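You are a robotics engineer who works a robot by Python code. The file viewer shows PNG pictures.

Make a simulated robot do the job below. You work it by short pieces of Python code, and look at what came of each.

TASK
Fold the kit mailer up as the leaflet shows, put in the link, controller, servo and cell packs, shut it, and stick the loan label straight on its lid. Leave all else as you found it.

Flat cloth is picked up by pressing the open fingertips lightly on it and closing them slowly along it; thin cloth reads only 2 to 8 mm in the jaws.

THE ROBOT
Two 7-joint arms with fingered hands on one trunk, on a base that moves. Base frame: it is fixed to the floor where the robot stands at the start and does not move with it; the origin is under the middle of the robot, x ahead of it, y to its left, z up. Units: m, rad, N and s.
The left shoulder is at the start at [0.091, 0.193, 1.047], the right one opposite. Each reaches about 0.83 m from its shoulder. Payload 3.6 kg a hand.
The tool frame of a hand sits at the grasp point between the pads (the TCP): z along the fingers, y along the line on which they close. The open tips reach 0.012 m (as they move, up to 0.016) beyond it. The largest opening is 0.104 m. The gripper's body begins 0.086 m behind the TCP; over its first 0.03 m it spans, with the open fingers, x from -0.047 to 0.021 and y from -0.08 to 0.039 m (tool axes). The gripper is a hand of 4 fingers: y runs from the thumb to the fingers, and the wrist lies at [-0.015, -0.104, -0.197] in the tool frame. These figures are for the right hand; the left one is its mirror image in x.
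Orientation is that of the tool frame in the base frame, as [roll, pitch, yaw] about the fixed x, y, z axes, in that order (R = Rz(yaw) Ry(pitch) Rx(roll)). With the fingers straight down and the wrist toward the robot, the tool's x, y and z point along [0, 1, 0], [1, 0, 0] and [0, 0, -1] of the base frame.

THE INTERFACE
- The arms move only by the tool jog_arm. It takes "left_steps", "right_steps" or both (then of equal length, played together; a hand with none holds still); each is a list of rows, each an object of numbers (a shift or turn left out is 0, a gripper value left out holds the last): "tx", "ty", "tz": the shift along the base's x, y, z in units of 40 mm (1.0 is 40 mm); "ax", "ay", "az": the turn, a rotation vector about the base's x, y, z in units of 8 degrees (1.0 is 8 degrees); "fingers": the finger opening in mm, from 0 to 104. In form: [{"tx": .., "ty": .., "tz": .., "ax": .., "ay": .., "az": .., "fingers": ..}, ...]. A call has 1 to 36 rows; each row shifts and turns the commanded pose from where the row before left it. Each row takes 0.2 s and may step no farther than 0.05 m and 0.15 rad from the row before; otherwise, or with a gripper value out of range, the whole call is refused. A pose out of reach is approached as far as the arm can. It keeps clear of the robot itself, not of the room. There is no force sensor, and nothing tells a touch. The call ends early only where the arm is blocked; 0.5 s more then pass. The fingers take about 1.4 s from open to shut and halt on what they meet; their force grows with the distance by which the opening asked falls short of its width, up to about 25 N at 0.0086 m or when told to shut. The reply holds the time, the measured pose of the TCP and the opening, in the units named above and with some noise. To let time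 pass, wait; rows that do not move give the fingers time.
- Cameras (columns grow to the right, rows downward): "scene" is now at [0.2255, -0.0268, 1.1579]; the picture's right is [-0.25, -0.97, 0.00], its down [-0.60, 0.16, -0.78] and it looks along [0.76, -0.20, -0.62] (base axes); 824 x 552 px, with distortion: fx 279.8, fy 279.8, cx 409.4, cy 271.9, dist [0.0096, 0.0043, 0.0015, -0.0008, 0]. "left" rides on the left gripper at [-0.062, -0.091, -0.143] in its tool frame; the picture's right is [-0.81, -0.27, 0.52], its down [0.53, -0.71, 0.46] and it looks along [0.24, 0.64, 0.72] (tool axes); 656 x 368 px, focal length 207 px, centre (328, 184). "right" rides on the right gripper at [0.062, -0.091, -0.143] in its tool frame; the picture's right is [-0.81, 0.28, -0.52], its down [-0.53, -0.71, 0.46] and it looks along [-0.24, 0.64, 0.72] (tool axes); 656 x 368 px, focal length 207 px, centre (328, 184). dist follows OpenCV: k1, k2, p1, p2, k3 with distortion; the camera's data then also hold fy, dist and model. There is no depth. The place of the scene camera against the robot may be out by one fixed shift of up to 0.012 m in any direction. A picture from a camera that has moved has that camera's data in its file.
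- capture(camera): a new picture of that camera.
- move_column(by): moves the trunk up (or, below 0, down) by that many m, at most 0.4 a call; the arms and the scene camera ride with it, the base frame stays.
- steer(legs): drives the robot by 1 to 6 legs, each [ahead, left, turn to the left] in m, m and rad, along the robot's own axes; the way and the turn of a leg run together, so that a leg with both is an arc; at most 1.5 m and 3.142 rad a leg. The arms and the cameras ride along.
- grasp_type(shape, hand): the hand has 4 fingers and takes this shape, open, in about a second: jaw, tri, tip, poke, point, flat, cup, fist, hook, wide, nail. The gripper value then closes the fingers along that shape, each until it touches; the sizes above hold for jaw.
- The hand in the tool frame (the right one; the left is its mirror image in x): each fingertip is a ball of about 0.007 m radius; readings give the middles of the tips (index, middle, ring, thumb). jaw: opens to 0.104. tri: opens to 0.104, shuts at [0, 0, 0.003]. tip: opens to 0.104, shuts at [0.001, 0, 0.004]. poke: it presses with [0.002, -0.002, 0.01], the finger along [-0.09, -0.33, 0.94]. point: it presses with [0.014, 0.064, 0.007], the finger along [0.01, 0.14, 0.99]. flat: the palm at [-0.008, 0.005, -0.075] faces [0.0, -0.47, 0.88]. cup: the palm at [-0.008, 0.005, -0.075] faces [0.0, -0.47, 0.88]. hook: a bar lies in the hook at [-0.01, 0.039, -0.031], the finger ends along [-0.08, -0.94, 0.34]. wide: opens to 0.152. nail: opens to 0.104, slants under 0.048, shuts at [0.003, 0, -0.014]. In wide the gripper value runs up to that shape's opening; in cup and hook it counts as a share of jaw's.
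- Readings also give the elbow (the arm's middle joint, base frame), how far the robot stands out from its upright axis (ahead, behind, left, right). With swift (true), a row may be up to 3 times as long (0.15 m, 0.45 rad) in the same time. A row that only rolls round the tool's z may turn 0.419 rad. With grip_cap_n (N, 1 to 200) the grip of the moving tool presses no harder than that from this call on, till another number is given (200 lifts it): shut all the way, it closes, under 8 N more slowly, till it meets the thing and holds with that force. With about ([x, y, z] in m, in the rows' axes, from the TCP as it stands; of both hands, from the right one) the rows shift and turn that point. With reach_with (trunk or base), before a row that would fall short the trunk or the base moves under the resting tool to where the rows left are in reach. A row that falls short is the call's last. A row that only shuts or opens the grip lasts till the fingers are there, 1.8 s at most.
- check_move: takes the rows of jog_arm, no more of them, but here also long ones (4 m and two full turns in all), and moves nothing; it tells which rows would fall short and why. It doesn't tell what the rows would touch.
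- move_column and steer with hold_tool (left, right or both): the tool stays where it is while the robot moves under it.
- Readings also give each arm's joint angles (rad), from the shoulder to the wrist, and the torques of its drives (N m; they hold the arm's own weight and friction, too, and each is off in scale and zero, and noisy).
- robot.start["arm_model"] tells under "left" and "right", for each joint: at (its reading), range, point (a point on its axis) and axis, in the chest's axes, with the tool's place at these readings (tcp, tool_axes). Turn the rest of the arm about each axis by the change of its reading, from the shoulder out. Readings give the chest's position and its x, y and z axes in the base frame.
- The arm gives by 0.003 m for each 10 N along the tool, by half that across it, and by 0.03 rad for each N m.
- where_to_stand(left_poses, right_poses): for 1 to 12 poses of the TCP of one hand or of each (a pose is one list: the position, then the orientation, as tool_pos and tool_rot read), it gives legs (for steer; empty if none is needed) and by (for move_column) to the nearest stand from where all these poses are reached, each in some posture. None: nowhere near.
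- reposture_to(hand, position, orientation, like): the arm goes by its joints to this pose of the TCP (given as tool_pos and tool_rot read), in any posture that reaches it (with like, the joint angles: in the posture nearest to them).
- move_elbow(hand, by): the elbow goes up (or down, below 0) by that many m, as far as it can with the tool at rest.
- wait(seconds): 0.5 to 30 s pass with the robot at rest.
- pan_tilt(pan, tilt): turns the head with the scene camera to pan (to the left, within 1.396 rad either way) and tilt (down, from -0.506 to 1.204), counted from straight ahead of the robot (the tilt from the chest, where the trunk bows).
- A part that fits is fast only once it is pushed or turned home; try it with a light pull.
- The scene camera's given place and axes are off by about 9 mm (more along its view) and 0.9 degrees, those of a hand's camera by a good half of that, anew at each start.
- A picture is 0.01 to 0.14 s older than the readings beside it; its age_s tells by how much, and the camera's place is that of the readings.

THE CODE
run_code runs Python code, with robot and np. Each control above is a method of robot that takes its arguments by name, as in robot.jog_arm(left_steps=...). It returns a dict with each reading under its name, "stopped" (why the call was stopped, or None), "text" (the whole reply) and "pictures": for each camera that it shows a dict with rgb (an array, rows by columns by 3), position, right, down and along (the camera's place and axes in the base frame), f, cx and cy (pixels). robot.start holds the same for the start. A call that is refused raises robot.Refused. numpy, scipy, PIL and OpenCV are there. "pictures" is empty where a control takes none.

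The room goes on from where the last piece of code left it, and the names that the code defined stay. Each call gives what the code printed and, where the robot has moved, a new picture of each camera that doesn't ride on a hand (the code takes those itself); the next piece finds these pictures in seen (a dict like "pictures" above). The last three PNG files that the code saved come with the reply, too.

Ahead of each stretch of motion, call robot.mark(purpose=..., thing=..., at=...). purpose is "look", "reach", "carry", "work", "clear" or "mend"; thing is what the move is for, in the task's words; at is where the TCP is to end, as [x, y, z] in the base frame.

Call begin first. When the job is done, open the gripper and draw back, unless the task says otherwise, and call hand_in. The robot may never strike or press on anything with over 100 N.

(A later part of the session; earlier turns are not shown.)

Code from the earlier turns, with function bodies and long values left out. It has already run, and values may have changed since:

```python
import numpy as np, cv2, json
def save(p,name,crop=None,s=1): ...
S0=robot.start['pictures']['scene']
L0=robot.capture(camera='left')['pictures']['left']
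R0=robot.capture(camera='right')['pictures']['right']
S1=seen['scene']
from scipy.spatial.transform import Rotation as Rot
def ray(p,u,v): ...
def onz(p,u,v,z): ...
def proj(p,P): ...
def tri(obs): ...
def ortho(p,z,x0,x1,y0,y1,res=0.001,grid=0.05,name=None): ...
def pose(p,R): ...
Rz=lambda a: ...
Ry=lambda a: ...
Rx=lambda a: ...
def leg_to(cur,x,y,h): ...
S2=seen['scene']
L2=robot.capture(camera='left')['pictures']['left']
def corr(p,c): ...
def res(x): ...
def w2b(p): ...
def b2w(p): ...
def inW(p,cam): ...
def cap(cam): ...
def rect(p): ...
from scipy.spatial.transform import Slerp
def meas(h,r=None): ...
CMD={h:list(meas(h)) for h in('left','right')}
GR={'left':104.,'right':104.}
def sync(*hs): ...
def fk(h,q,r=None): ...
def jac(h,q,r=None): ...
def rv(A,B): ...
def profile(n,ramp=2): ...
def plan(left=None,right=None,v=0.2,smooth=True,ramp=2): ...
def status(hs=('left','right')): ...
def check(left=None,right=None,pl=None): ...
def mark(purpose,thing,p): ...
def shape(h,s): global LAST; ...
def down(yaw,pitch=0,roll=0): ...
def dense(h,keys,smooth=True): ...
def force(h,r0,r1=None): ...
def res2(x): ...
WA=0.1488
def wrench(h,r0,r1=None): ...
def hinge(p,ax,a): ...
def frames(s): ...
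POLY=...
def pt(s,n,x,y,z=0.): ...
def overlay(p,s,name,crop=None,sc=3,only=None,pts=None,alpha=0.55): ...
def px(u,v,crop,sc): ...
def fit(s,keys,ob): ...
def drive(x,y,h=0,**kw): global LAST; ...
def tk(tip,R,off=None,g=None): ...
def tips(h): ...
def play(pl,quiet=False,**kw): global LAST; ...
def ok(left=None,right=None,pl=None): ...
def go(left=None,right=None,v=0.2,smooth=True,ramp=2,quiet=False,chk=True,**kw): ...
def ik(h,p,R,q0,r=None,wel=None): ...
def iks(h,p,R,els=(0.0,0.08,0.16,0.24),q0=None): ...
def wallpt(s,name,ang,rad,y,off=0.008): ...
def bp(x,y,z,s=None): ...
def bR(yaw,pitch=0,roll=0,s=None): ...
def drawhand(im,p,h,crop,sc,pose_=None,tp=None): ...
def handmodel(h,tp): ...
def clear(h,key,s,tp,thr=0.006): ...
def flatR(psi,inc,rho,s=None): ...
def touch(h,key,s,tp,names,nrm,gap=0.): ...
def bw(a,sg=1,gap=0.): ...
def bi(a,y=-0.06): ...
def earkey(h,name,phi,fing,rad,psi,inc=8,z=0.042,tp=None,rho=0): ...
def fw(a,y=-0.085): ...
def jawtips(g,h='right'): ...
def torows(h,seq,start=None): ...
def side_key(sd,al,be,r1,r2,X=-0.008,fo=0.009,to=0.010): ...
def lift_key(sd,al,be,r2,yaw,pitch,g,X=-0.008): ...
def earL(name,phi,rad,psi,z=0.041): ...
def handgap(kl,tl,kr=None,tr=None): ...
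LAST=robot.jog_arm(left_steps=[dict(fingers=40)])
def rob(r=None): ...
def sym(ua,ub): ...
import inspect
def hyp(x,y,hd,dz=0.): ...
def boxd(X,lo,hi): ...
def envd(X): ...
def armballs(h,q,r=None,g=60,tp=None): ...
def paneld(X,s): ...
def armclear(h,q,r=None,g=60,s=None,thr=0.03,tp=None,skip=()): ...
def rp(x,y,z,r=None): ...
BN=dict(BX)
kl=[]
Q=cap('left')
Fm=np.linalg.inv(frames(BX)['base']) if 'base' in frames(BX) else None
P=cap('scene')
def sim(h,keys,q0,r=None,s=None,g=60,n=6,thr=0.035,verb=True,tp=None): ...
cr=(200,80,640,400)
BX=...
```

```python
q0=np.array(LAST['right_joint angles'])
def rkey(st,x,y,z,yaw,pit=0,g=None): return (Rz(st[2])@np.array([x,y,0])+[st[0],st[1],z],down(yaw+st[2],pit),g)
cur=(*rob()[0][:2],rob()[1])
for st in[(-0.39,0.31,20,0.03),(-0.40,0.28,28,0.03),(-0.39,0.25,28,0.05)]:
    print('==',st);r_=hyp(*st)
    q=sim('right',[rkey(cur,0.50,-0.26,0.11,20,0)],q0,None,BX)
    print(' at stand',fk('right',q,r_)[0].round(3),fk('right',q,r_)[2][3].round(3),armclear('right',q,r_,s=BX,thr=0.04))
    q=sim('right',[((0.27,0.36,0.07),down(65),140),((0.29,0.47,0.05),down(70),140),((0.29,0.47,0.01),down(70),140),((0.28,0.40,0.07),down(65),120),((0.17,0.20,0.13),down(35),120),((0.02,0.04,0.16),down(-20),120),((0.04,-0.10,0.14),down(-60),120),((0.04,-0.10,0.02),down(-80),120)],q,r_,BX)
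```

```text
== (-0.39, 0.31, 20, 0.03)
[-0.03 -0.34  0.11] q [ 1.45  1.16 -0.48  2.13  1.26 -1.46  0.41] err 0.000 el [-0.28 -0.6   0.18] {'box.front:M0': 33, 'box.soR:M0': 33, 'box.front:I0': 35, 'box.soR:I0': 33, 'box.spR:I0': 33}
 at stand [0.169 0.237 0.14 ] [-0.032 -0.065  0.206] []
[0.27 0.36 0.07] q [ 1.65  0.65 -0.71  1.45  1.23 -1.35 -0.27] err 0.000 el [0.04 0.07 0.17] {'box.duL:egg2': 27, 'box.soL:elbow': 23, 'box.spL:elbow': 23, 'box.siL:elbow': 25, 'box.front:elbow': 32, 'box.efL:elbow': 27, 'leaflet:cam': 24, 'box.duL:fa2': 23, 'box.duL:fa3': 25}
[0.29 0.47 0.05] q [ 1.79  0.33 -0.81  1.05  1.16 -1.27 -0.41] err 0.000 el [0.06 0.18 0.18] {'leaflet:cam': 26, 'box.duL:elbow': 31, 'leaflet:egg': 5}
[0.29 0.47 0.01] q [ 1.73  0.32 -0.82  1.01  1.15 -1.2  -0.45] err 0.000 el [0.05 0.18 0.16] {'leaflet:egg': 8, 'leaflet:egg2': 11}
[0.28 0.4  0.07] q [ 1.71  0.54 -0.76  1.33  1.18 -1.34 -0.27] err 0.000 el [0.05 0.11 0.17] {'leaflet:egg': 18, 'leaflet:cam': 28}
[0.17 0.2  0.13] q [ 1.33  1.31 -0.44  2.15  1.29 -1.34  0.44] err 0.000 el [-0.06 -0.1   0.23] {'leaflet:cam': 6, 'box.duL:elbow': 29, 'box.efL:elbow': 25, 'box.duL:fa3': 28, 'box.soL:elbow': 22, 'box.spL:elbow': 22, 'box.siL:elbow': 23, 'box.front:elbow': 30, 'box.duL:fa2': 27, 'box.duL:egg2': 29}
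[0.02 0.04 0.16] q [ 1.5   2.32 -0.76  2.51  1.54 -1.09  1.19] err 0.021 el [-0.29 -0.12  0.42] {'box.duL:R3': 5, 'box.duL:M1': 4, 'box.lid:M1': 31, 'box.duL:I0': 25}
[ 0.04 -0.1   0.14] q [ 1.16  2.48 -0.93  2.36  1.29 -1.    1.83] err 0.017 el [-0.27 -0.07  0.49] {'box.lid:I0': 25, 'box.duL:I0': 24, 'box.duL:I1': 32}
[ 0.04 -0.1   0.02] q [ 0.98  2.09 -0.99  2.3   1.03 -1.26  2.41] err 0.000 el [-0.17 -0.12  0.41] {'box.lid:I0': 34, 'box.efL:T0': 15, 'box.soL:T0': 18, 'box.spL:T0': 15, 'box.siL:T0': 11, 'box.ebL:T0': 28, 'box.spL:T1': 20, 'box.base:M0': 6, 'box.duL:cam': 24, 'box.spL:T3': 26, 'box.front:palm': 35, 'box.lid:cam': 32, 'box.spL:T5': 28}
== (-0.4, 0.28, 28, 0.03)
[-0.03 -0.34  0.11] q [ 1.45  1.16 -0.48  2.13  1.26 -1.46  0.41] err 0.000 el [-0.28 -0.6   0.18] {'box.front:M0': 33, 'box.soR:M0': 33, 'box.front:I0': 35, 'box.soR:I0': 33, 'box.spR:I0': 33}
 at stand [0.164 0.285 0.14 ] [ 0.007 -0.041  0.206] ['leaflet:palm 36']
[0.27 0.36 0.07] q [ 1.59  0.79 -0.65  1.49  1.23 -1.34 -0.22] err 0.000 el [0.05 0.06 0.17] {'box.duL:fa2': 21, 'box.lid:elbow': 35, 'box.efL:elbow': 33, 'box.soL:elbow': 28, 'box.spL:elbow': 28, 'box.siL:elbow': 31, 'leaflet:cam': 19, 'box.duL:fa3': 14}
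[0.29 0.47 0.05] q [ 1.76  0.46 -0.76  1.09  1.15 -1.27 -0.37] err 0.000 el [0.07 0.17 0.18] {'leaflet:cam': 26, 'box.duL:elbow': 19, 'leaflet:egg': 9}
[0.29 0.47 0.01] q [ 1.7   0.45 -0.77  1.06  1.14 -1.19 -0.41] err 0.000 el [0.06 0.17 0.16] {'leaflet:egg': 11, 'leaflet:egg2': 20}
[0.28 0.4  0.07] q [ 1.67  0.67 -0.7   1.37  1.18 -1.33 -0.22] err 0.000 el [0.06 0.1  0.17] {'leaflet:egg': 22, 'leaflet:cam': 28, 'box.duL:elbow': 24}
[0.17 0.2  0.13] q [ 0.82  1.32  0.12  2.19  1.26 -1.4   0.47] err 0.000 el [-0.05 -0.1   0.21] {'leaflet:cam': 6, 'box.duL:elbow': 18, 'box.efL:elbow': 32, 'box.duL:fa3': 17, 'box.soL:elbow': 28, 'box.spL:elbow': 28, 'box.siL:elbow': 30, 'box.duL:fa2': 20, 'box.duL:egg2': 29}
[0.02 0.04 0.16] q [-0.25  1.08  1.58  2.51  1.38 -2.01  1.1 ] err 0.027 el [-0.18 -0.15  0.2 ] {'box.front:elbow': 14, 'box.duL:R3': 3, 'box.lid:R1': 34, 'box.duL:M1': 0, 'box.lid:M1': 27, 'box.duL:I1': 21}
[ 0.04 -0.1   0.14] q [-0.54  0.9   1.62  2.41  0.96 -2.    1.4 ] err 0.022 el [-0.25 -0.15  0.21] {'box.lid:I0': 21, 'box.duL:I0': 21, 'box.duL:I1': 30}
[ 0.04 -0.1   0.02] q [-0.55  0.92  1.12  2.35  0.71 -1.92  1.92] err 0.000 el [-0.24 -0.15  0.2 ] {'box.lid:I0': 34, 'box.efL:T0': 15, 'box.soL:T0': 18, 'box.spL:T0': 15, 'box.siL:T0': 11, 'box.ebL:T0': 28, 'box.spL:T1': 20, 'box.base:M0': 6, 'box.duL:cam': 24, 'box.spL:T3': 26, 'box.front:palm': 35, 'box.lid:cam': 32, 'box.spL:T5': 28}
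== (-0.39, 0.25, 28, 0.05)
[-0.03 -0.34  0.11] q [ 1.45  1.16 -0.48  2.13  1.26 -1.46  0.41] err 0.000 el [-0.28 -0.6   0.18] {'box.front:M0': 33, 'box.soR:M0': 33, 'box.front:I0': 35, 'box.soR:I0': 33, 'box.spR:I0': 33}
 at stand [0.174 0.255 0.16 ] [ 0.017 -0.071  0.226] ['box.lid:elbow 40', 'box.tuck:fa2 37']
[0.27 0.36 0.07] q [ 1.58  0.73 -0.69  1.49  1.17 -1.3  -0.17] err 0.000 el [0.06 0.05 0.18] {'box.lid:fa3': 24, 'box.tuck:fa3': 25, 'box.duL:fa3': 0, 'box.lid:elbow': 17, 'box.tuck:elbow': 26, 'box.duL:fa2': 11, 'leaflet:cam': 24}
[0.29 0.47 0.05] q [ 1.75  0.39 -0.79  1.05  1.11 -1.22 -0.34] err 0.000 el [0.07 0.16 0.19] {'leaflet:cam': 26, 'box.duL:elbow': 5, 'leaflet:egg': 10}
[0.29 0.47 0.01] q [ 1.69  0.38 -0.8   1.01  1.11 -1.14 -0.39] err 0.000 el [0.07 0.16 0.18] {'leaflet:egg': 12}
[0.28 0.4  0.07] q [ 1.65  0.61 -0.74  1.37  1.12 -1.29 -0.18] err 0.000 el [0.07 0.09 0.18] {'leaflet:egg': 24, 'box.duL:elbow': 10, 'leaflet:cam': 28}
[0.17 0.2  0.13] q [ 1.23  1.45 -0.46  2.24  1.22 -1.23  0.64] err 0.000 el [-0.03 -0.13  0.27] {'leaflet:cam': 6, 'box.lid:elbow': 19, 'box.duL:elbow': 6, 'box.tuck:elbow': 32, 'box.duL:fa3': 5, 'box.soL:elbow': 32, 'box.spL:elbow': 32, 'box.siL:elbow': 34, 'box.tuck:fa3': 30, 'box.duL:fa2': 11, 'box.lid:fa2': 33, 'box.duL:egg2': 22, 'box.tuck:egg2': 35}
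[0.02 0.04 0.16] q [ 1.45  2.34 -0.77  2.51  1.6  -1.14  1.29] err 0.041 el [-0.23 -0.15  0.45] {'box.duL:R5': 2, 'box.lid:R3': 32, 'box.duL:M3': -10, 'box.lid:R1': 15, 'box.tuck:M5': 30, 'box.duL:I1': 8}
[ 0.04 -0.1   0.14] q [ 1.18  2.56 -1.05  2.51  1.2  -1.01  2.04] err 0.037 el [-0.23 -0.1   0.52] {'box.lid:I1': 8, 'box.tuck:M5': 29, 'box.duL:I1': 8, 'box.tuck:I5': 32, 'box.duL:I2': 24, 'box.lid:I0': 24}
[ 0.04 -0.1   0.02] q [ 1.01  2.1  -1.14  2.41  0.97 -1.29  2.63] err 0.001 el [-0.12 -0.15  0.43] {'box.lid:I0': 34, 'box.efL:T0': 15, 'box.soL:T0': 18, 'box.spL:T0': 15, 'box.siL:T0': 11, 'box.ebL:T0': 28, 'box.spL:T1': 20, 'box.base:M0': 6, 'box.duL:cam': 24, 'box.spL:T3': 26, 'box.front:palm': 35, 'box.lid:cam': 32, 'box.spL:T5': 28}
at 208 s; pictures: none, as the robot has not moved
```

```python
B2=dict(BX,x=0.135,y=-0.125,yaw=-5)
cur=(*rob()[0][:2],rob()[1])
for st in[(-0.39,0.17,30,0.02),(-0.39,0.20,32,0.02),(-0.385,0.14,32,0.02)]:
    print('==',st);r_=hyp(*st)
    q=sim('right',[rkey(cur,0.45,-0.22,0.12,20,0)],q0,None,None)
    print(' at stand',fk('right',q,r_)[0].round(3),fk('right',q,r_)[2][3].round(3),armclear('right',q,r_,s=B2,thr=0.04))
    q=sim('right',[((0.22,0.27,0.08),down(60),140),((0.275,0.39,0.05),down(72),140),((0.29,0.47,0.04),down(74),140),((0.29,0.47,0.01),down(74),140),((0.28,0.42,0.05),down(72),120),((0.20,0.22,0.10),down(65),120),((0.11,0.06,0.13),down(70),120),((0.11,-0.10,0.13),down(85),120),((0.115,-0.11,0.02),down(85),120)],q,r_,B2,thr=0.03)
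```

```text
== (-0.39, 0.17, 30, 0.02)
[-0.087 -0.31   0.12 ] q [ 1.47  1.17 -0.47  2.35  1.28 -1.54  0.61] err 0.000 el [-0.28 -0.61  0.18] {}
 at stand [0.11  0.204 0.14 ] [ 0.027 -0.139  0.201] []
[0.22 0.27 0.08] q [ 1.53  0.88 -0.64  1.82  1.16 -1.38  0.13] err 0.000 el [ 0.06 -0.06  0.16] {'box.front:elbow': 10, 'box.spL:elbow': 26, 'box.siL:elbow': 26}
[0.275 0.39  0.05 ] q [ 1.75  0.48 -0.78  1.19  1.14 -1.29 -0.28] err 0.000 el [0.08 0.07 0.17] {'box.front:elbow': 7, 'box.efL:elbow': 9, 'box.soL:elbow': 6, 'box.spL:elbow': 6, 'box.siL:elbow': 6}
[0.29 0.47 0.04] q [ 1.91  0.18 -0.81  0.67  1.13 -1.17 -0.49] err 0.000 el [0.07 0.17 0.2 ] {'leaflet:egg': 13}
[0.29 0.47 0.01] q [ 1.87  0.17 -0.82  0.64  1.13 -1.12 -0.53] err 0.000 el [0.06 0.17 0.19] {'leaflet:egg': 15, 'leaflet:egg2': 18}
[0.28 0.42 0.05] q [ 1.8   0.38 -0.8   1.06  1.12 -1.26 -0.31] err 0.000 el [0.08 0.1  0.18] {'leaflet:egg': 25}
[0.2  0.22 0.1 ] q [ 1.47  1.05 -0.55  1.92  1.34 -1.38  0.03] err 0.000 el [ 0.04 -0.11  0.18] {'leaflet:cam': 29, 'box.front:elbow': 10, 'box.efL:elbow': 12, 'box.soL:elbow': 9, 'box.spL:elbow': 8, 'box.siL:elbow': 9}
[0.11 0.06 0.13] q [ 1.45  1.97 -0.82  2.21  2.11 -0.86 -0.5 ] err 0.000 el [-0.12 -0.24  0.35] {}
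[ 0.11 -0.1   0.13] q [ 1.69  2.09 -1.15  1.8   2.43 -1.3  -1.33] err 0.000 el [-0.17 -0.25  0.34] {}
[ 0.115 -0.11   0.02 ] q [ 1.69  2.   -1.48  1.75  2.42 -1.06 -1.55] err 0.000 el [-0.15 -0.25  0.32] {'box.spL:M0': 16, 'box.siL:M0': 16, 'box.efL:I0': 21, 'box.soL:M0': 23, 'box.ebL:R0': 21, 'box.soL:R0': 22, 'box.spL:M1': 15, 'box.siL:R0': 15, 'box.efL:M1': 21, 'box.soL:M1': 24, 'box.spL:M2': 19, 'box.siL:M1': 17, 'box.base:T0': 6, 'box.spL:M3': 26}
== (-0.39, 0.2, 32, 0.02)
[-0.087 -0.31   0.12 ] q [ 1.47  1.17 -0.47  2.35  1.28 -1.54  0.61] err 0.000 el [-0.28 -0.61  0.18] {}
 at stand [0.108 0.252 0.14 ] [ 0.038 -0.094  0.201] ['leaflet:I5 34']
[0.22 0.27 0.08] q [ 1.44  1.03 -0.56  1.88  1.24 -1.34  0.11] err 0.000 el [ 0.05 -0.06  0.17] {'box.front:elbow': 20}
[0.275 0.39  0.05 ] q [ 1.68  0.61 -0.73  1.32  1.18 -1.31 -0.27] err 0.000 el [0.08 0.07 0.16] {'box.front:elbow': 8, 'box.efL:elbow': 9, 'box.soL:elbow': 6, 'box.spL:elbow': 6, 'box.siL:elbow': 7}
[0.29 0.47 0.04] q [ 1.82  0.36 -0.79  0.93  1.14 -1.23 -0.41] err 0.000 el [0.08 0.16 0.18] {'leaflet:egg': 21}
[0.29 0.47 0.01] q [ 1.78  0.35 -0.79  0.9   1.13 -1.18 -0.44] err 0.000 el [0.08 0.16 0.17] {'leaflet:egg': 23}
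[0.28 0.42 0.05] q [ 1.73  0.53 -0.75  1.21  1.15 -1.29 -0.29] err 0.000 el [0.08 0.1  0.17] {}
[0.2  0.22 0.1 ] q [ 1.34  1.23 -0.47  1.96  1.45 -1.28 -0.02] err 0.000 el [ 0.02 -0.11  0.2 ] {'leaflet:cam': 29, 'box.front:elbow': 11, 'box.efL:elbow': 13, 'box.soL:elbow': 10, 'box.spL:elbow': 10, 'box.siL:elbow': 10}
[0.11 0.06 0.13] q [ 1.55  2.1  -0.97  2.18  2.23 -0.87 -0.68] err 0.000 el [-0.15 -0.21  0.36] {}
[ 0.11 -0.1   0.13] q [ 1.74  2.14 -1.23  1.7   2.44 -1.37 -1.42] err 0.000 el [-0.17 -0.22  0.34] {}
[ 0.115 -0.11   0.02 ] q [ 1.78  2.05 -1.57  1.65  2.43 -1.15 -1.64] err 0.000 el [-0.15 -0.22  0.32] {'box.spL:M0': 16, 'box.siL:M0': 16, 'box.efL:I0': 21, 'box.soL:M0': 23, 'box.ebL:R0': 21, 'box.soL:R0': 22, 'box.spL:M1': 15, 'box.siL:R0': 15, 'box.efL:M1': 21, 'box.soL:M1': 24, 'box.spL:M2': 19, 'box.siL:M1': 17, 'box.base:T0': 6, 'box.spL:M3': 26}
== (-0.385, 0.14, 32, 0.02)
[-0.087 -0.31   0.12 ] q [ 1.47  1.17 -0.47  2.35  1.28 -1.54  0.61] err 0.000 el [-0.28 -0.61  0.18] {}
 at stand [0.113 0.192 0.14 ] [ 0.043 -0.154  0.201] []
[0.22 0.27 0.08] q [ 1.55  0.86 -0.66  1.82  1.12 -1.39  0.19] err 0.000 el [ 0.07 -0.07  0.16] {'box.front:elbow': 11, 'box.spL:elbow': 28, 'box.siL:elbow': 28}
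[0.275 0.39  0.05 ] q [ 1.76  0.46 -0.79  1.17  1.12 -1.28 -0.25] err 0.000 el [0.09 0.06 0.17] {'box.front:elbow': 9, 'box.efL:elbow': 9, 'box.soL:elbow': 6, 'box.spL:elbow': 6, 'box.siL:elbow': 6}
[0.29 0.47 0.04] q [ 1.94  0.14 -0.81  0.59  1.12 -1.14 -0.49] err 0.000 el [0.07 0.17 0.21] {'leaflet:egg': 13}
[0.29 0.47 0.01] q [ 1.9   0.13 -0.81  0.54  1.12 -1.09 -0.53] err 0.000 el [0.06 0.17 0.2 ] {'leaflet:egg': 14, 'leaflet:egg2': 18}
[0.28 0.42 0.05] q [ 1.81  0.36 -0.81  1.02  1.1  -1.25 -0.28] err 0.000 el [0.09 0.1  0.18] {'leaflet:egg': 25}
[0.2  0.22 0.1 ] q [ 1.48  1.03 -0.56  1.94  1.3  -1.39  0.09] err 0.000 el [ 0.06 -0.12  0.18] {'leaflet:cam': 29, 'box.front:elbow': 13, 'box.efL:elbow': 12, 'box.soL:elbow': 9, 'box.spL:elbow': 9, 'box.siL:elbow': 9}
[0.11 0.06 0.13] q [ 1.44  1.97 -0.8   2.27  2.04 -0.84 -0.37] err 0.000 el [-0.1  -0.26  0.35] {}
[ 0.11 -0.1   0.13] q [ 1.73  2.13 -1.18  1.89  2.41 -1.25 -1.26] err 0.000 el [-0.16 -0.28  0.34] {}
[ 0.115 -0.11   0.02 ] q [ 1.74  2.05 -1.51  1.85  2.38 -1.01 -1.47] err 0.000 el [-0.14 -0.28  0.32] {'box.spL:M0': 16, 'box.siL:M0': 16, 'box.efL:I0': 21, 'box.soL:M0': 23, 'box.ebL:R0': 21, 'box.soL:R0': 22, 'box.spL:M1': 15, 'box.siL:R0': 15, 'box.efL:M1': 21, 'box.soL:M1': 24, 'box.spL:M2': 19, 'box.siL:M1': 17, 'box.base:T0': 6, 'box.spL:M3': 26}
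at 208 s; pictures: none, as the robot has not moved
```

```python
_envd=envd
def envd(X):
    d=_envd(X);d['lwall']=1.39-X[:,1];return d
ql=np.array([1.5,0.6,-0.6,1.6,1.3,-1.4,-0.3])
for st in[(-0.2,1.02,-55,0),(-0.12,1.02,-65,0),(-0.06,1.02,-75,0),(-0.02,1.02,-85,0),(-0.06,1.02,-75,0.06),(-0.1,1.02,-80,0.04)]:
    r_=hyp(*st);print('==',st)
    for nm,p_,yw in[('Y',(0.29,0.48,0.01),-22),('Yh',(0.31,0.48,0.04),-22),('B',(0.335,0.60,0.012),-75),('G',(0.27,0.72,0.012),-60)]:
        q,ep,er,pts=ik('left',np.array(p_),down(yw),ql,r_)
        print(nm,q.round(2),round(ep,4),round(er,3),pts[3].round(2),armclear('left',q,r_,g=80,thr=0.04))
for nm,pp in[('S0',S0),('S1',S1),('S2',S2),('L0',L0),('L2',L2),('R0',R0)]:
    w=inW(pp);print(nm,np.round(w['position'],2),np.round(w['along'],2))
save(S1,'a.png',None,1.6);save(L0,'b.png',None,2)
```

```text
== (-0.2, 1.02, -55, 0)
Y [ 1.81  0.11 -0.89  0.99  0.28 -1.58  1.14] 0.0 0.0 [0.19 0.82 0.15] ['leaflet:egg 18', 'strut:egg2 11']
Yh [ 1.88  0.12 -0.89  0.94  0.33 -1.58  1.1 ] 0.0 0.0 [0.2  0.81 0.17] ['leaflet:egg 19', 'wall:R2 40']
B [ 1.51  0.62 -0.61  1.54  0.86 -1.36  0.16] 0.0 0.0 [0.27 0.97 0.1 ] ['wall:R3 34']
G [ 1.11  0.77 -0.36  2.19  0.68 -1.65  0.6 ] 0.0 0.0 [0.26 1.06 0.06] []
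== (-0.12, 1.02, -65, 0)
Y [ 1.63  0.26 -0.77  1.39  0.18 -1.87  1.25] 0.0 0.0 [0.26 0.8  0.1 ] ['leaflet:wrist 28', 'strut:egg 18', 'table:elbow 37']
Yh [ 1.69  0.29 -0.76  1.38  0.22 -1.88  1.21] 0.0 0.0 [0.27 0.79 0.12] ['leaflet:wrist 34', 'wall:R2 40']
B [ 1.26  0.79 -0.44  1.93  0.79 -1.48  0.41] 0.0 0.0 [0.35 0.96 0.08] ['wall:elbow -0']
G [ 0.85  0.69 -0.12  2.5   0.54 -1.89  0.69] 0.0 0.0 [0.31 1.02 0.02] []
== (-0.06, 1.02, -75, 0)
Y [ 1.63  0.5  -0.9   1.64  0.38 -2.01  1.53] 0.0 0.0 [0.34 0.77 0.12] ['leaflet:wrist 28', 'strut:cam 26', 'wall:elbow 14']
Yh [ 1.72  0.56 -0.93  1.63  0.48 -2.01  1.52] 0.0 0.0 [0.35 0.77 0.14] ['leaflet:wrist 34', 'wall:elbow -2']
B [ 0.97  0.84 -0.15  2.18  0.72 -1.62  0.54] 0.0 0.0 [0.4  0.94 0.06] ['wall:elbow -44']
G [ 0.85  0.81 -0.12  2.51  0.69 -2.01  0.93] 0.0287 0.142 [0.39 0.96 0.05] ['wall:elbow -33']
== (-0.02, 1.02, -85, 0)
Y [ 1.76  0.78 -1.14  1.82  0.68 -2.01  1.85] 0.0 0.0 [0.4  0.74 0.16] ['leaflet:wrist 28', 'strut:cam 26', 'wall:elbow -45']
Yh [ 1.84  0.83 -1.15  1.82  0.74 -2.01  1.81] 0.0 0.0 [0.41 0.74 0.18] ['leaflet:wrist 34', 'wall:elbow -57']
B [ 0.72  0.65  0.23  2.36  0.59 -1.83  0.43] 0.0 0.0 [0.38 0.91 0.01] ['table:fa3 21', 'wall:elbow -24']
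G [ 0.79  1.   -0.07  2.51  0.89 -2.01  1.17] 0.0492 0.26 [0.44 0.91 0.09] ['wall:elbow -93']
== (-0.06, 1.02, -75, 0.06)
Y [ 1.39  0.36 -0.67  1.59  0.07 -1.93  1.36] 0.0 0.0 [0.3  0.79 0.11] ['leaflet:wrist 28', 'strut:cam 26']
Yh [ 1.44  0.4  -0.65  1.61  0.11 -1.96  1.31] 0.0 0.0 [0.31 0.78 0.13] ['leaflet:wrist 34', 'wall:R2 40']
B [ 0.81  0.75 -0.13  2.13  0.59 -1.49  0.47] 0.0 0.0 [0.37 0.96 0.09] ['wall:elbow -19']
G [ 0.72 -0.4   0.43  2.51 -0.27 -1.86 -0.43] 0.0222 0.083 [0.06 0.9  0.02] ['table:elbow 22']
== (-0.1, 1.02, -80, 0.04)
Y [ 1.34  0.54 -0.54  1.66  0.14 -1.93  1.3 ] 0.0 0.0 [0.28 0.79 0.1 ] ['leaflet:wrist 28', 'strut:egg 23', 'table:elbow 33']
Yh [ 1.4   0.58 -0.52  1.66  0.19 -1.96  1.26] 0.0 0.0 [0.3  0.78 0.12] ['leaflet:wrist 34', 'wall:R2 40']
B [ 0.69  0.71  0.22  2.11  0.66 -1.56  0.27] 0.0 0.0 [0.32 0.95 0.06] ['wall:R3 34']
G [ 0.62  0.13  0.52  2.51  0.23 -2.01  0.01] 0.0199 0.085 [ 0.16  0.94 -0.02] []
Traceback (most recent call last):
  File "code85", line 11, in <module>
    w=inW(pp);print(nm,np.round(w['position'],2),np.round(w['along'],2))
TypeError: inW() missing 1 required positional argument: 'cam'
at 208 s; pictures: none, as the robot has not moved
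```

```python
for nm,pp,c in[('S0',S0,'scene'),('S1',S1,'scene'),('S2',S2,'scene'),('L0',L0,'left'),('L2',L2,'left'),('R0',R0,'right')]:
    w=inW(pp,c);print(nm,np.round(w['position'],2),np.round(w['along'],2))
save(S1,'a.png',None,1.6);save(L0,'b.png',None,2);save(S2,'c.png',None,1.6)
```

```text
S0 [-0.49  0.57  0.37] [ 0.71 -0.32 -0.63]
S1 [-0.57  0.5   0.38] [ 0.14 -0.84 -0.52]
S2 [-0.37  0.01  0.36] [ 0.73 -0.   -0.68]
L0 [-0.23  0.49  0.39] [ 0.67  0.15 -0.73]
L2 [-0.1  -0.06  0.39] [ 0.64  0.25 -0.73]
R0 [-0.47  0.32  0.39] [ 0.6  -0.34 -0.73]
at 208 s; pictures: a.png, b.png, c.png
```

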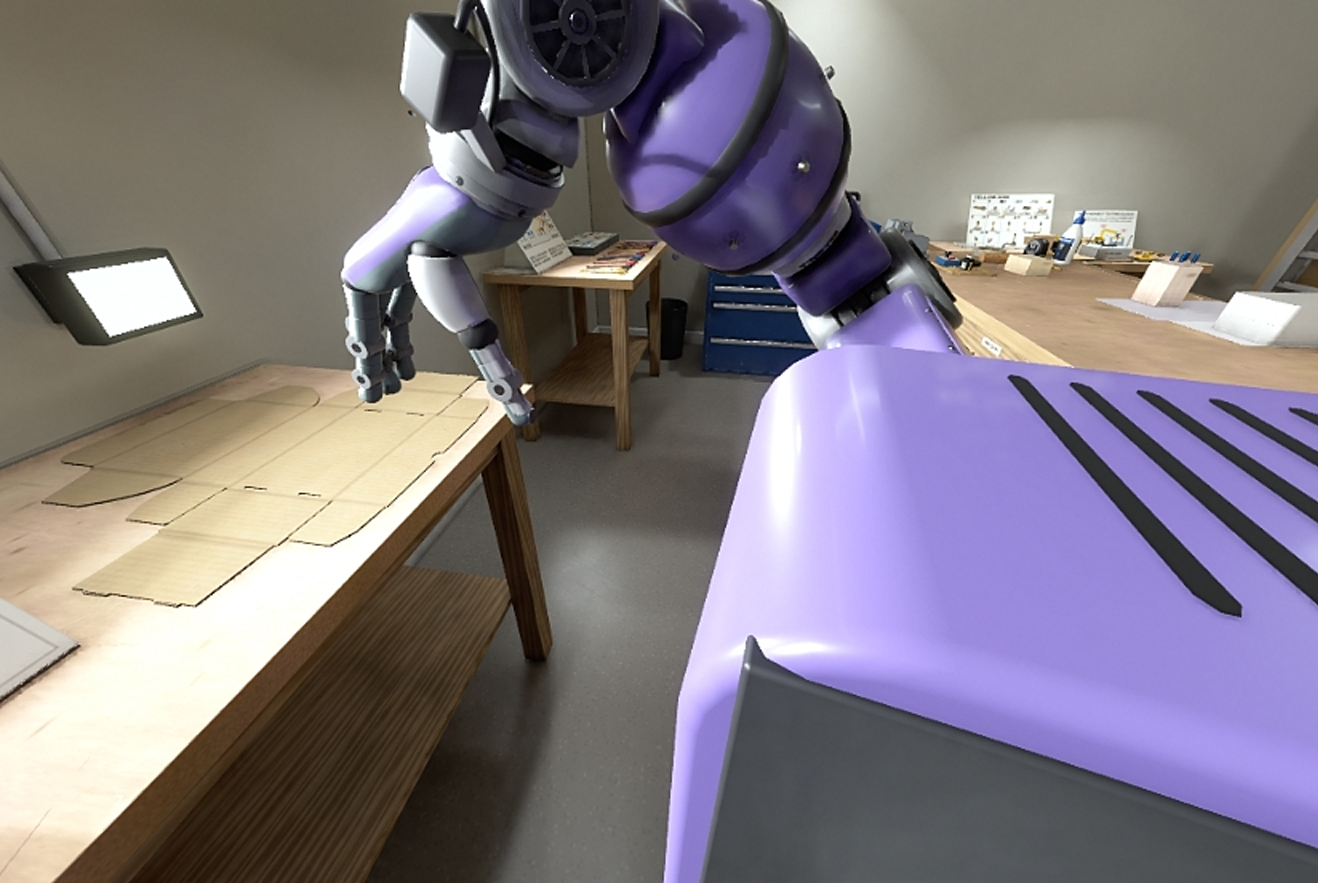

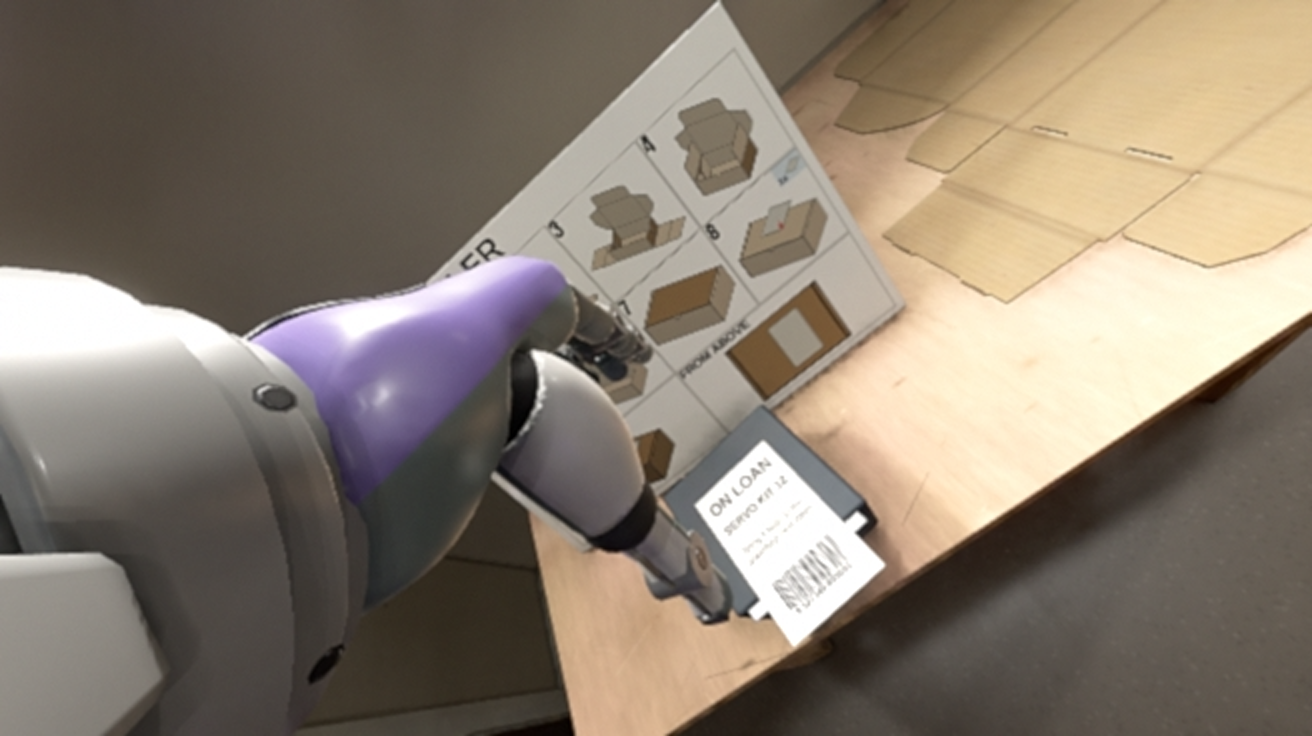

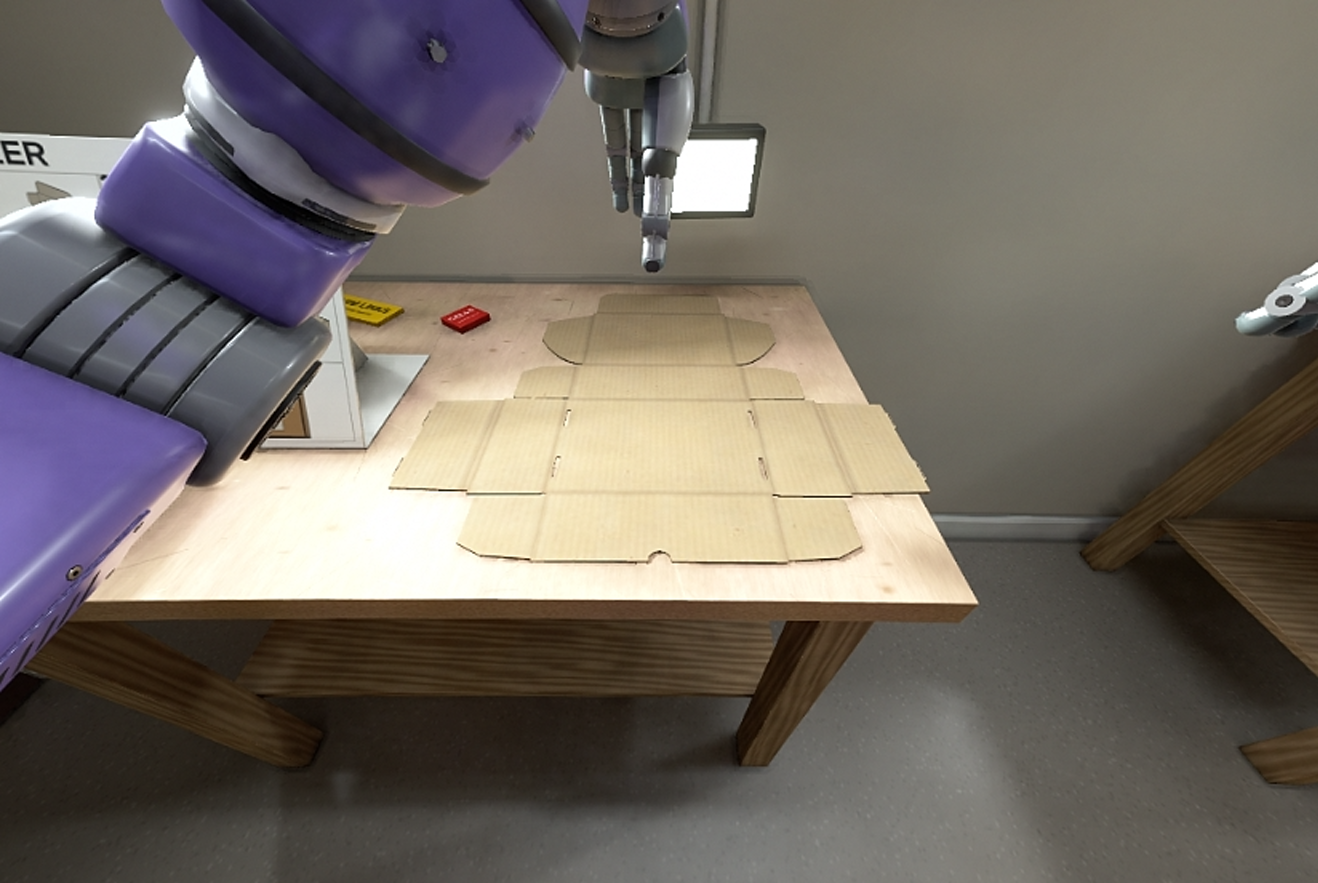

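```python
cur=(*rob()[0][:2],rob()[1])
kl=[(bp(-0.008,0.1125,0.06,BN),bR(-90,5,s=BN),40),(bp(-0.035,0.1125,0.115,BN),bR(-88,5,s=BN),50),rkey(cur,0.43,0.17,0.14,-25,5,80)]
q=sim('left',kl,LAST['left_joint angles'],None,BX)
mark('clear','kit mailer',kl[-1][0])
go(left=[(CMD['left'][0],CMD['left'][1],34)],quiet=True)
go(left=kl,v=0.23)
Q=cap('right');save(Q,'a.png',None,2)
P=cap('scene');overlay(P,BX,'b.png',(300,50,640,350),3)
```

```text
[ 0.048 -0.007  0.06 ] q [ 2.02  0.11 -0.75  0.47  1.51 -1.77 -1.53] err 0.000 el [-0.21  0.1   0.22] {'box.base:M0': 28, 'box.efL:I0': 16, 'box.ebL:M0': 17, 'box.duL:flange': 30, 'box.soL:T0': 16, 'box.spL:I7': 17, 'box.siL:I0': 12, 'box.spL:I6': 20, 'box.spL:I1': 23, 'box.spL:R0': 21}
[ 0.021 -0.004  0.115] q [ 1.97  0.24 -0.69  0.86  1.57 -1.83 -1.24] err 0.000 el [-0.22  0.14  0.2 ] {'box.efL:I0': 21, 'box.ebL:M0': 24, 'box.soL:T0': 21, 'box.spL:I0': 17, 'box.siL:I0': 17, 'box.ebL:R0': 27, 'box.spL:M0': 32, 'box.siL:M0': 32}
[-0.176  0.07   0.14 ] q [ 1.4   0.92 -0.27  2.48  1.21 -1.76  0.64] err 0.000 el [-0.4   0.3   0.13] {'box.front:I0': 35, 'box.spL:M0': 35, 'box.siL:M0': 35}
t 213.3 rows 15
left W [-0.1752  0.0703  0.1385] err mm [ 0.8 -0.2 -1.5] rot err [-0.1 -0.3  0.1] grip 0.0796 q [1.517, 1.098, -0.459, 2.484, 1.262, -1.56, 0.709] elbow [-0.43  0.33  0.18]
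at 213 s; pictures: scene, a.png, b.png
```

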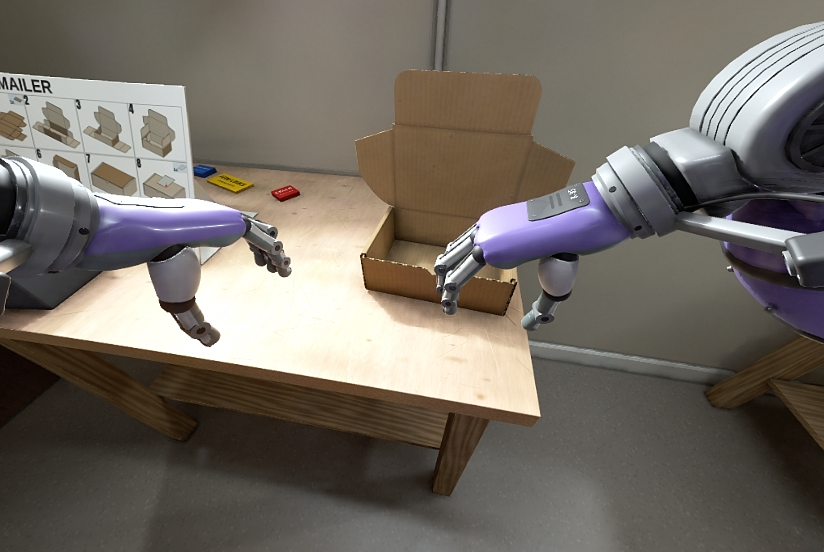

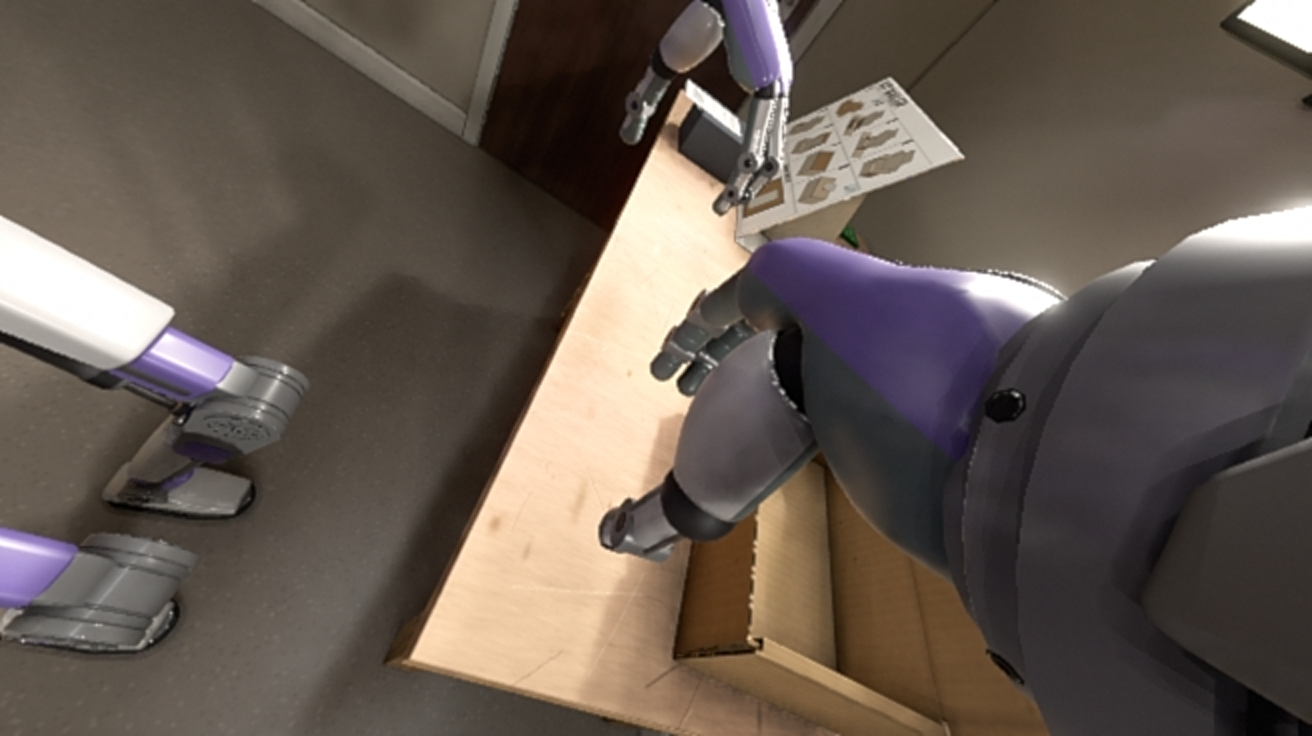

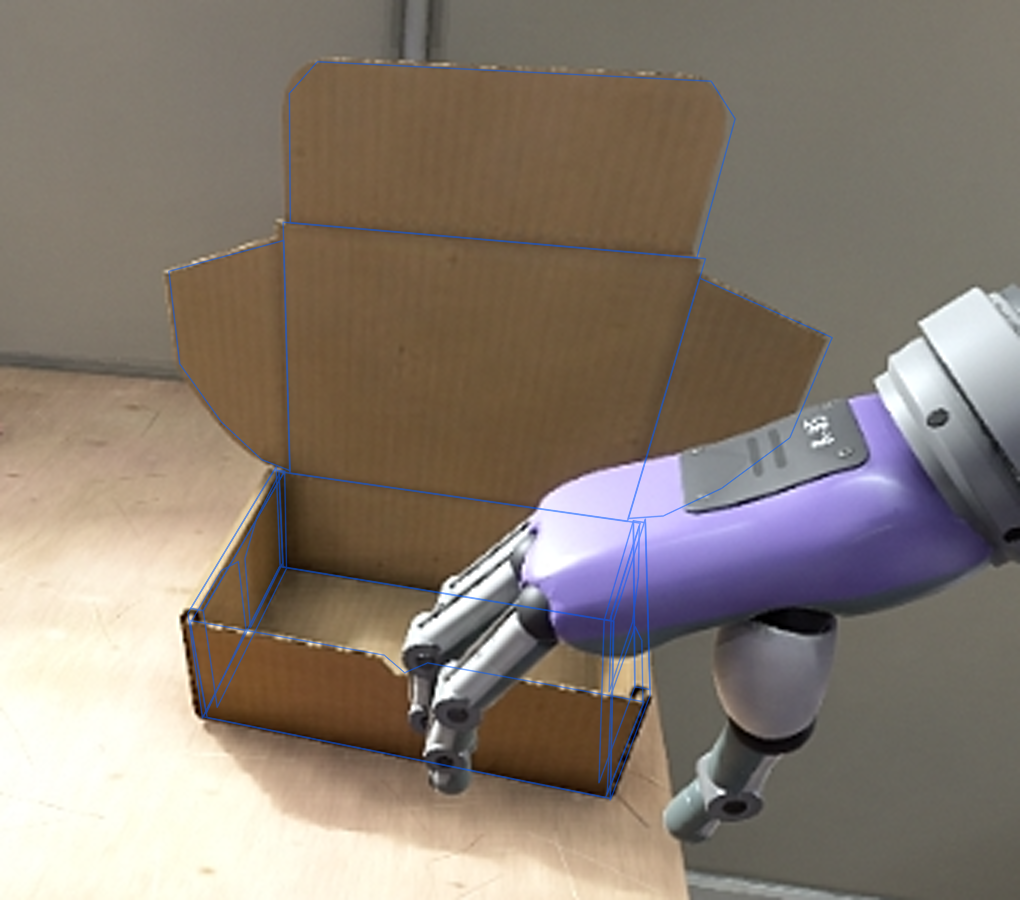

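```python
for uv in[(480,147),(606,228),(262,3),(463,136)]: print(onz(Q,uv[0]/2,uv[1]/2,-0.8).round(3))
for uv in[(790,5),(840,3),(800,55)]:
    d=ray(Q,uv[0]/2,uv[1]/2);d=d[1] if isinstance(d,tuple) else d;o=np.array(Q['position']);print((o+d*(1.36-o[1])/d[1]).round(3))
save(Q,'a.png',(330,0,490,140),7)
print(LAST['stands out'],LAST['chest position'],LAST['chest axes'])
```

```text
[-0.732  1.408 -0.8  ]
[-0.135  1.426 -0.8  ]
[-1.537  1.404 -0.8  ]
[-0.804  1.406 -0.8  ]
[-0.027  1.36   0.212]
[0.086 1.36  0.293]
[0.085 1.36  0.145]
[0.501, 0.288, 0.539, 0.482] [0.3316, -0.7434, 1.0615] [[0.7735, 0.2596, -0.5782], [-0.3182, 0.948, 0.0], [0.5482, 0.184, 0.8159]]
at 213 s; pictures: a.png
```

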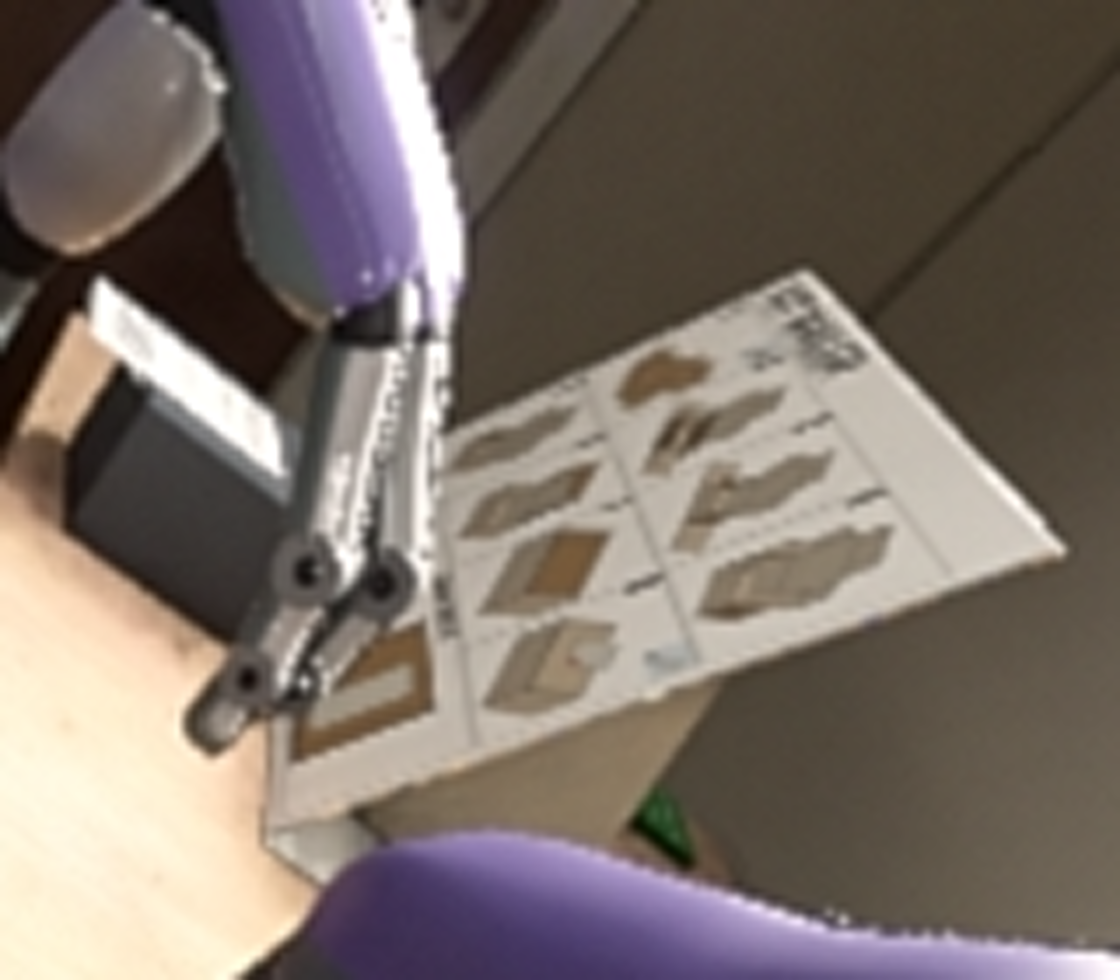

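```python
def envd(X):
    d=_envd(X);d['lwall']=1.39-X[:,1];d['handle']=boxd(X,[-0.18,1.33,0.1],[0.02,1.4,0.3]);return d
def arcpts(a,b,n=10):
    l=leg_to((a[0],a[1],np.radians(a[2])),b[0],b[1],np.radians(b[2]));o=[]
    for f_ in np.linspace(0,1,n+1)[1:]:
        th=l[2]*f_;V=np.eye(2) if abs(th)<1e-6 else np.array([[np.sin(th),-(1-np.cos(th))],[1-np.cos(th),np.sin(th)]])/th
        d=Rz(a[2])[:2,:2]@V@np.array(l[:2])*f_;o.append((a[0]+d[0],a[1]+d[1],a[2]+np.degrees(th)))
    return o
def simdrive(ws,s=None,qs=None,thr=0.05,start=None):
    a=start or (*rob()[0][:2],rob()[1])
    for b in ws:
        worst={}
        for st in arcpts(a,b,12):
            r_=hyp(*st)
            for h in('left','right'):
                for c in armclear(h,np.array(LAST[h+'_joint angles']) if not qs or h not in qs else qs[h],r_,g=max(GR[h],20),s=s,thr=thr):
                    k,v=c.rsplit(' ',1);k=h[0]+'.'+k.split(':')[0];worst[k]=min(worst.get(k,(999,)),(int(v),c.split(':')[1].split()[0]))
            T=Rz(st[2])[:2,:2]
            for nm,pnt,rad_ in[('knee',(0.12,y_),0.06) for y_ in(-0.19,-0.1,0.1,0.19)]:
                X=T@pnt+st[:2];d=min(np.linalg.norm(np.maximum(abs(X-c_)-0.028,0)) for c_ in([-0.14,0.76],[-0.14,-0.2]))-rad_
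                if d<0.08: worst['knee']=min(worst.get('knee',(999,)),(int(d*1000),''))
            yb=max((T@[-0.288,y_])[1] for y_ in(-0.15,0.15))+st[1]
            if yb>1.3: worst['back']=min(worst.get('back',(999,)),(int((1.39-yb)*1000),''))
        print(b,worst);a=b
def drives(ws,**kw):
    global LAST
    cur=LAST['robot x, y, heading'];legs=[]
    for x,y,h in ws:
        t=w2b([x,y,0]);n=(t[0],t[1],WA+np.radians(h));legs.append(leg_to(cur,*n));cur=n
    LAST=robot.steer(legs=legs,**kw);sync();print('t',LAST['time'],'stopped',LAST['stopped'],rob())
simdrive([(-0.56,0.78,-18),(-0.23,1.01,-54)],BX)
simdrive([(-0.54,0.82,-22),(-0.24,1.02,-52)],BX)
simdrive([(-0.52,0.86,-30),(-0.22,1.02,-56)],BX)
for st in[(-0.24,1.02,-52),(-0.22,1.02,-56)]:
    r_=hyp(*st);print('==',st)
    for nm,p_,yw in[('Y',(0.29,0.48,0.01),-22),('Y',(0.29,0.48,0.01),-32),('Yh',(0.31,0.48,0.04),-22),('B',(0.335,0.60,0.012),-75),('G',(0.27,0.72,0.012),-60)]:
        q,ep,er,pts=ik('left',np.array(p_),down(yw),ql,r_)
        print(nm,q.round(2),round(ep,4),round(er,3),pts[3].round(2),armclear('left',q,r_,g=80,thr=0.04))
```

```text
(-0.56, 0.78, -18) {}
(-0.23, 1.01, -54) {'l.leaflet': (-10, 'I3'), 'r.disp': (50, 'T0'), 'knee': (38, ''), 'back': (58, ''), 'l.strut': (32, 'I0')}
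(-0.54, 0.82, -22) {}
(-0.24, 1.02, -52) {'l.leaflet': (4, 'I3'), 'r.disp': (50, 'T0'), 'knee': (48, ''), 'back': (50, '')}
(-0.52, 0.86, -30) {}
(-0.22, 1.02, -56) {'l.leaflet': (-11, 'I4'), 'r.disp': (50, 'T0'), 'l.strut': (29, 'I0'), 'back': (47, ''), 'knee': (42, '')}
== (-0.24, 1.02, -52)
Y [ 1.91  0.03 -0.96  0.72  0.36 -1.41  1.08] 0.0 0.0 [0.14 0.82 0.18] ['leaflet:fa3 -6', 'strut:egg2 17']
Y [ 1.86  0.09 -0.9   0.83  0.39 -1.37  0.91] 0.0 0.0 [0.16 0.83 0.17] ['leaflet:egg 12', 'strut:egg2 14']
Yh [ 1.99  0.03 -0.98  0.62  0.43 -1.39  1.02] 0.0 0.0 [0.15 0.81 0.21] ['leaflet:fa3 -16', 'wall:R2 40']
B [ 1.61  0.56 -0.65  1.33  0.9  -1.3   0.02] 0.0 0.0 [0.23 0.97 0.12] ['wall:R3 34']
G [ 1.21  0.77 -0.42  2.04  0.73 -1.56  0.51] 0.0 0.0 [0.23 1.07 0.07] []
== (-0.22, 1.02, -56)
Y [ 1.82  0.15 -0.88  0.95  0.3  -1.55  1.12] 0.0 0.0 [0.18 0.82 0.15] ['leaflet:egg 14', 'strut:egg2 10']
Y [ 1.78  0.19 -0.84  1.04  0.33 -1.49  0.95] 0.0 0.0 [0.19 0.83 0.14] ['leaflet:egg 25', 'strut:egg2 10']
Yh [ 1.89  0.16 -0.88  0.89  0.35 -1.54  1.07] 0.0 0.0 [0.18 0.81 0.18] ['leaflet:egg 14', 'strut:egg2 39', 'wall:R2 40']
B [ 1.52  0.66 -0.59  1.49  0.89 -1.34  0.11] 0.0 0.0 [0.26 0.97 0.11] ['wall:R3 34']
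G [ 1.09  0.82 -0.31  2.15  0.72 -1.6   0.56] 0.0 0.0 [0.24 1.07 0.07] []
at 213 s; pictures: none, as the robot has not moved
```

```python
simdrive([(-0.56,0.70,-12),(-0.38,0.99,-37)],BX)
simdrive([(-0.38,0.99,-37)],BX)
```

```text
(-0.56, 0.7, -12) {}
(-0.38, 0.99, -37) {'r.disp': (50, 'T0'), 'l.handle': (49, 'elbow')}
(-0.38, 0.99, -37) {'l.leaflet': (19, 'M1'), 'r.disp': (50, 'T0')}
at 213 s; pictures: none, as the robot has not moved
```

```python
T=Rz(-37)@np.array([0.43,0.17,0])+[-0.38,0.99,0.14]
mark('reach','link pack',T)
drives([(-0.56,0.70,-12),(-0.38,0.99,-37)])
status()
P=cap('scene');Q=cap('left');QL1=Q;PS1=P;save(Q,'a.png',None,2)
```

```text
t 224.5 stopped None (array([-0.3592391 ,  0.96815616, -0.8       ]), np.float64(-38.14752999981021))
left W [0.0823 0.8392 0.1386] err mm [0. 0. 0.] rot err [0. 0. 0.] grip 0.0796 q [1.52, 1.094, -0.461, 2.482, 1.264, -1.562, 0.707] elbow [0.11 1.19 0.17]
right W [-0.086   0.6483  0.1353] err mm [0. 0. 0.] rot err [0. 0. 0.] grip 0.0679 q [1.606, 0.803, -0.578, 2.234, 1.627, -1.506, -0.072] elbow [-0.38  0.47  0.15]
at 224 s; pictures: scene, a.png
```

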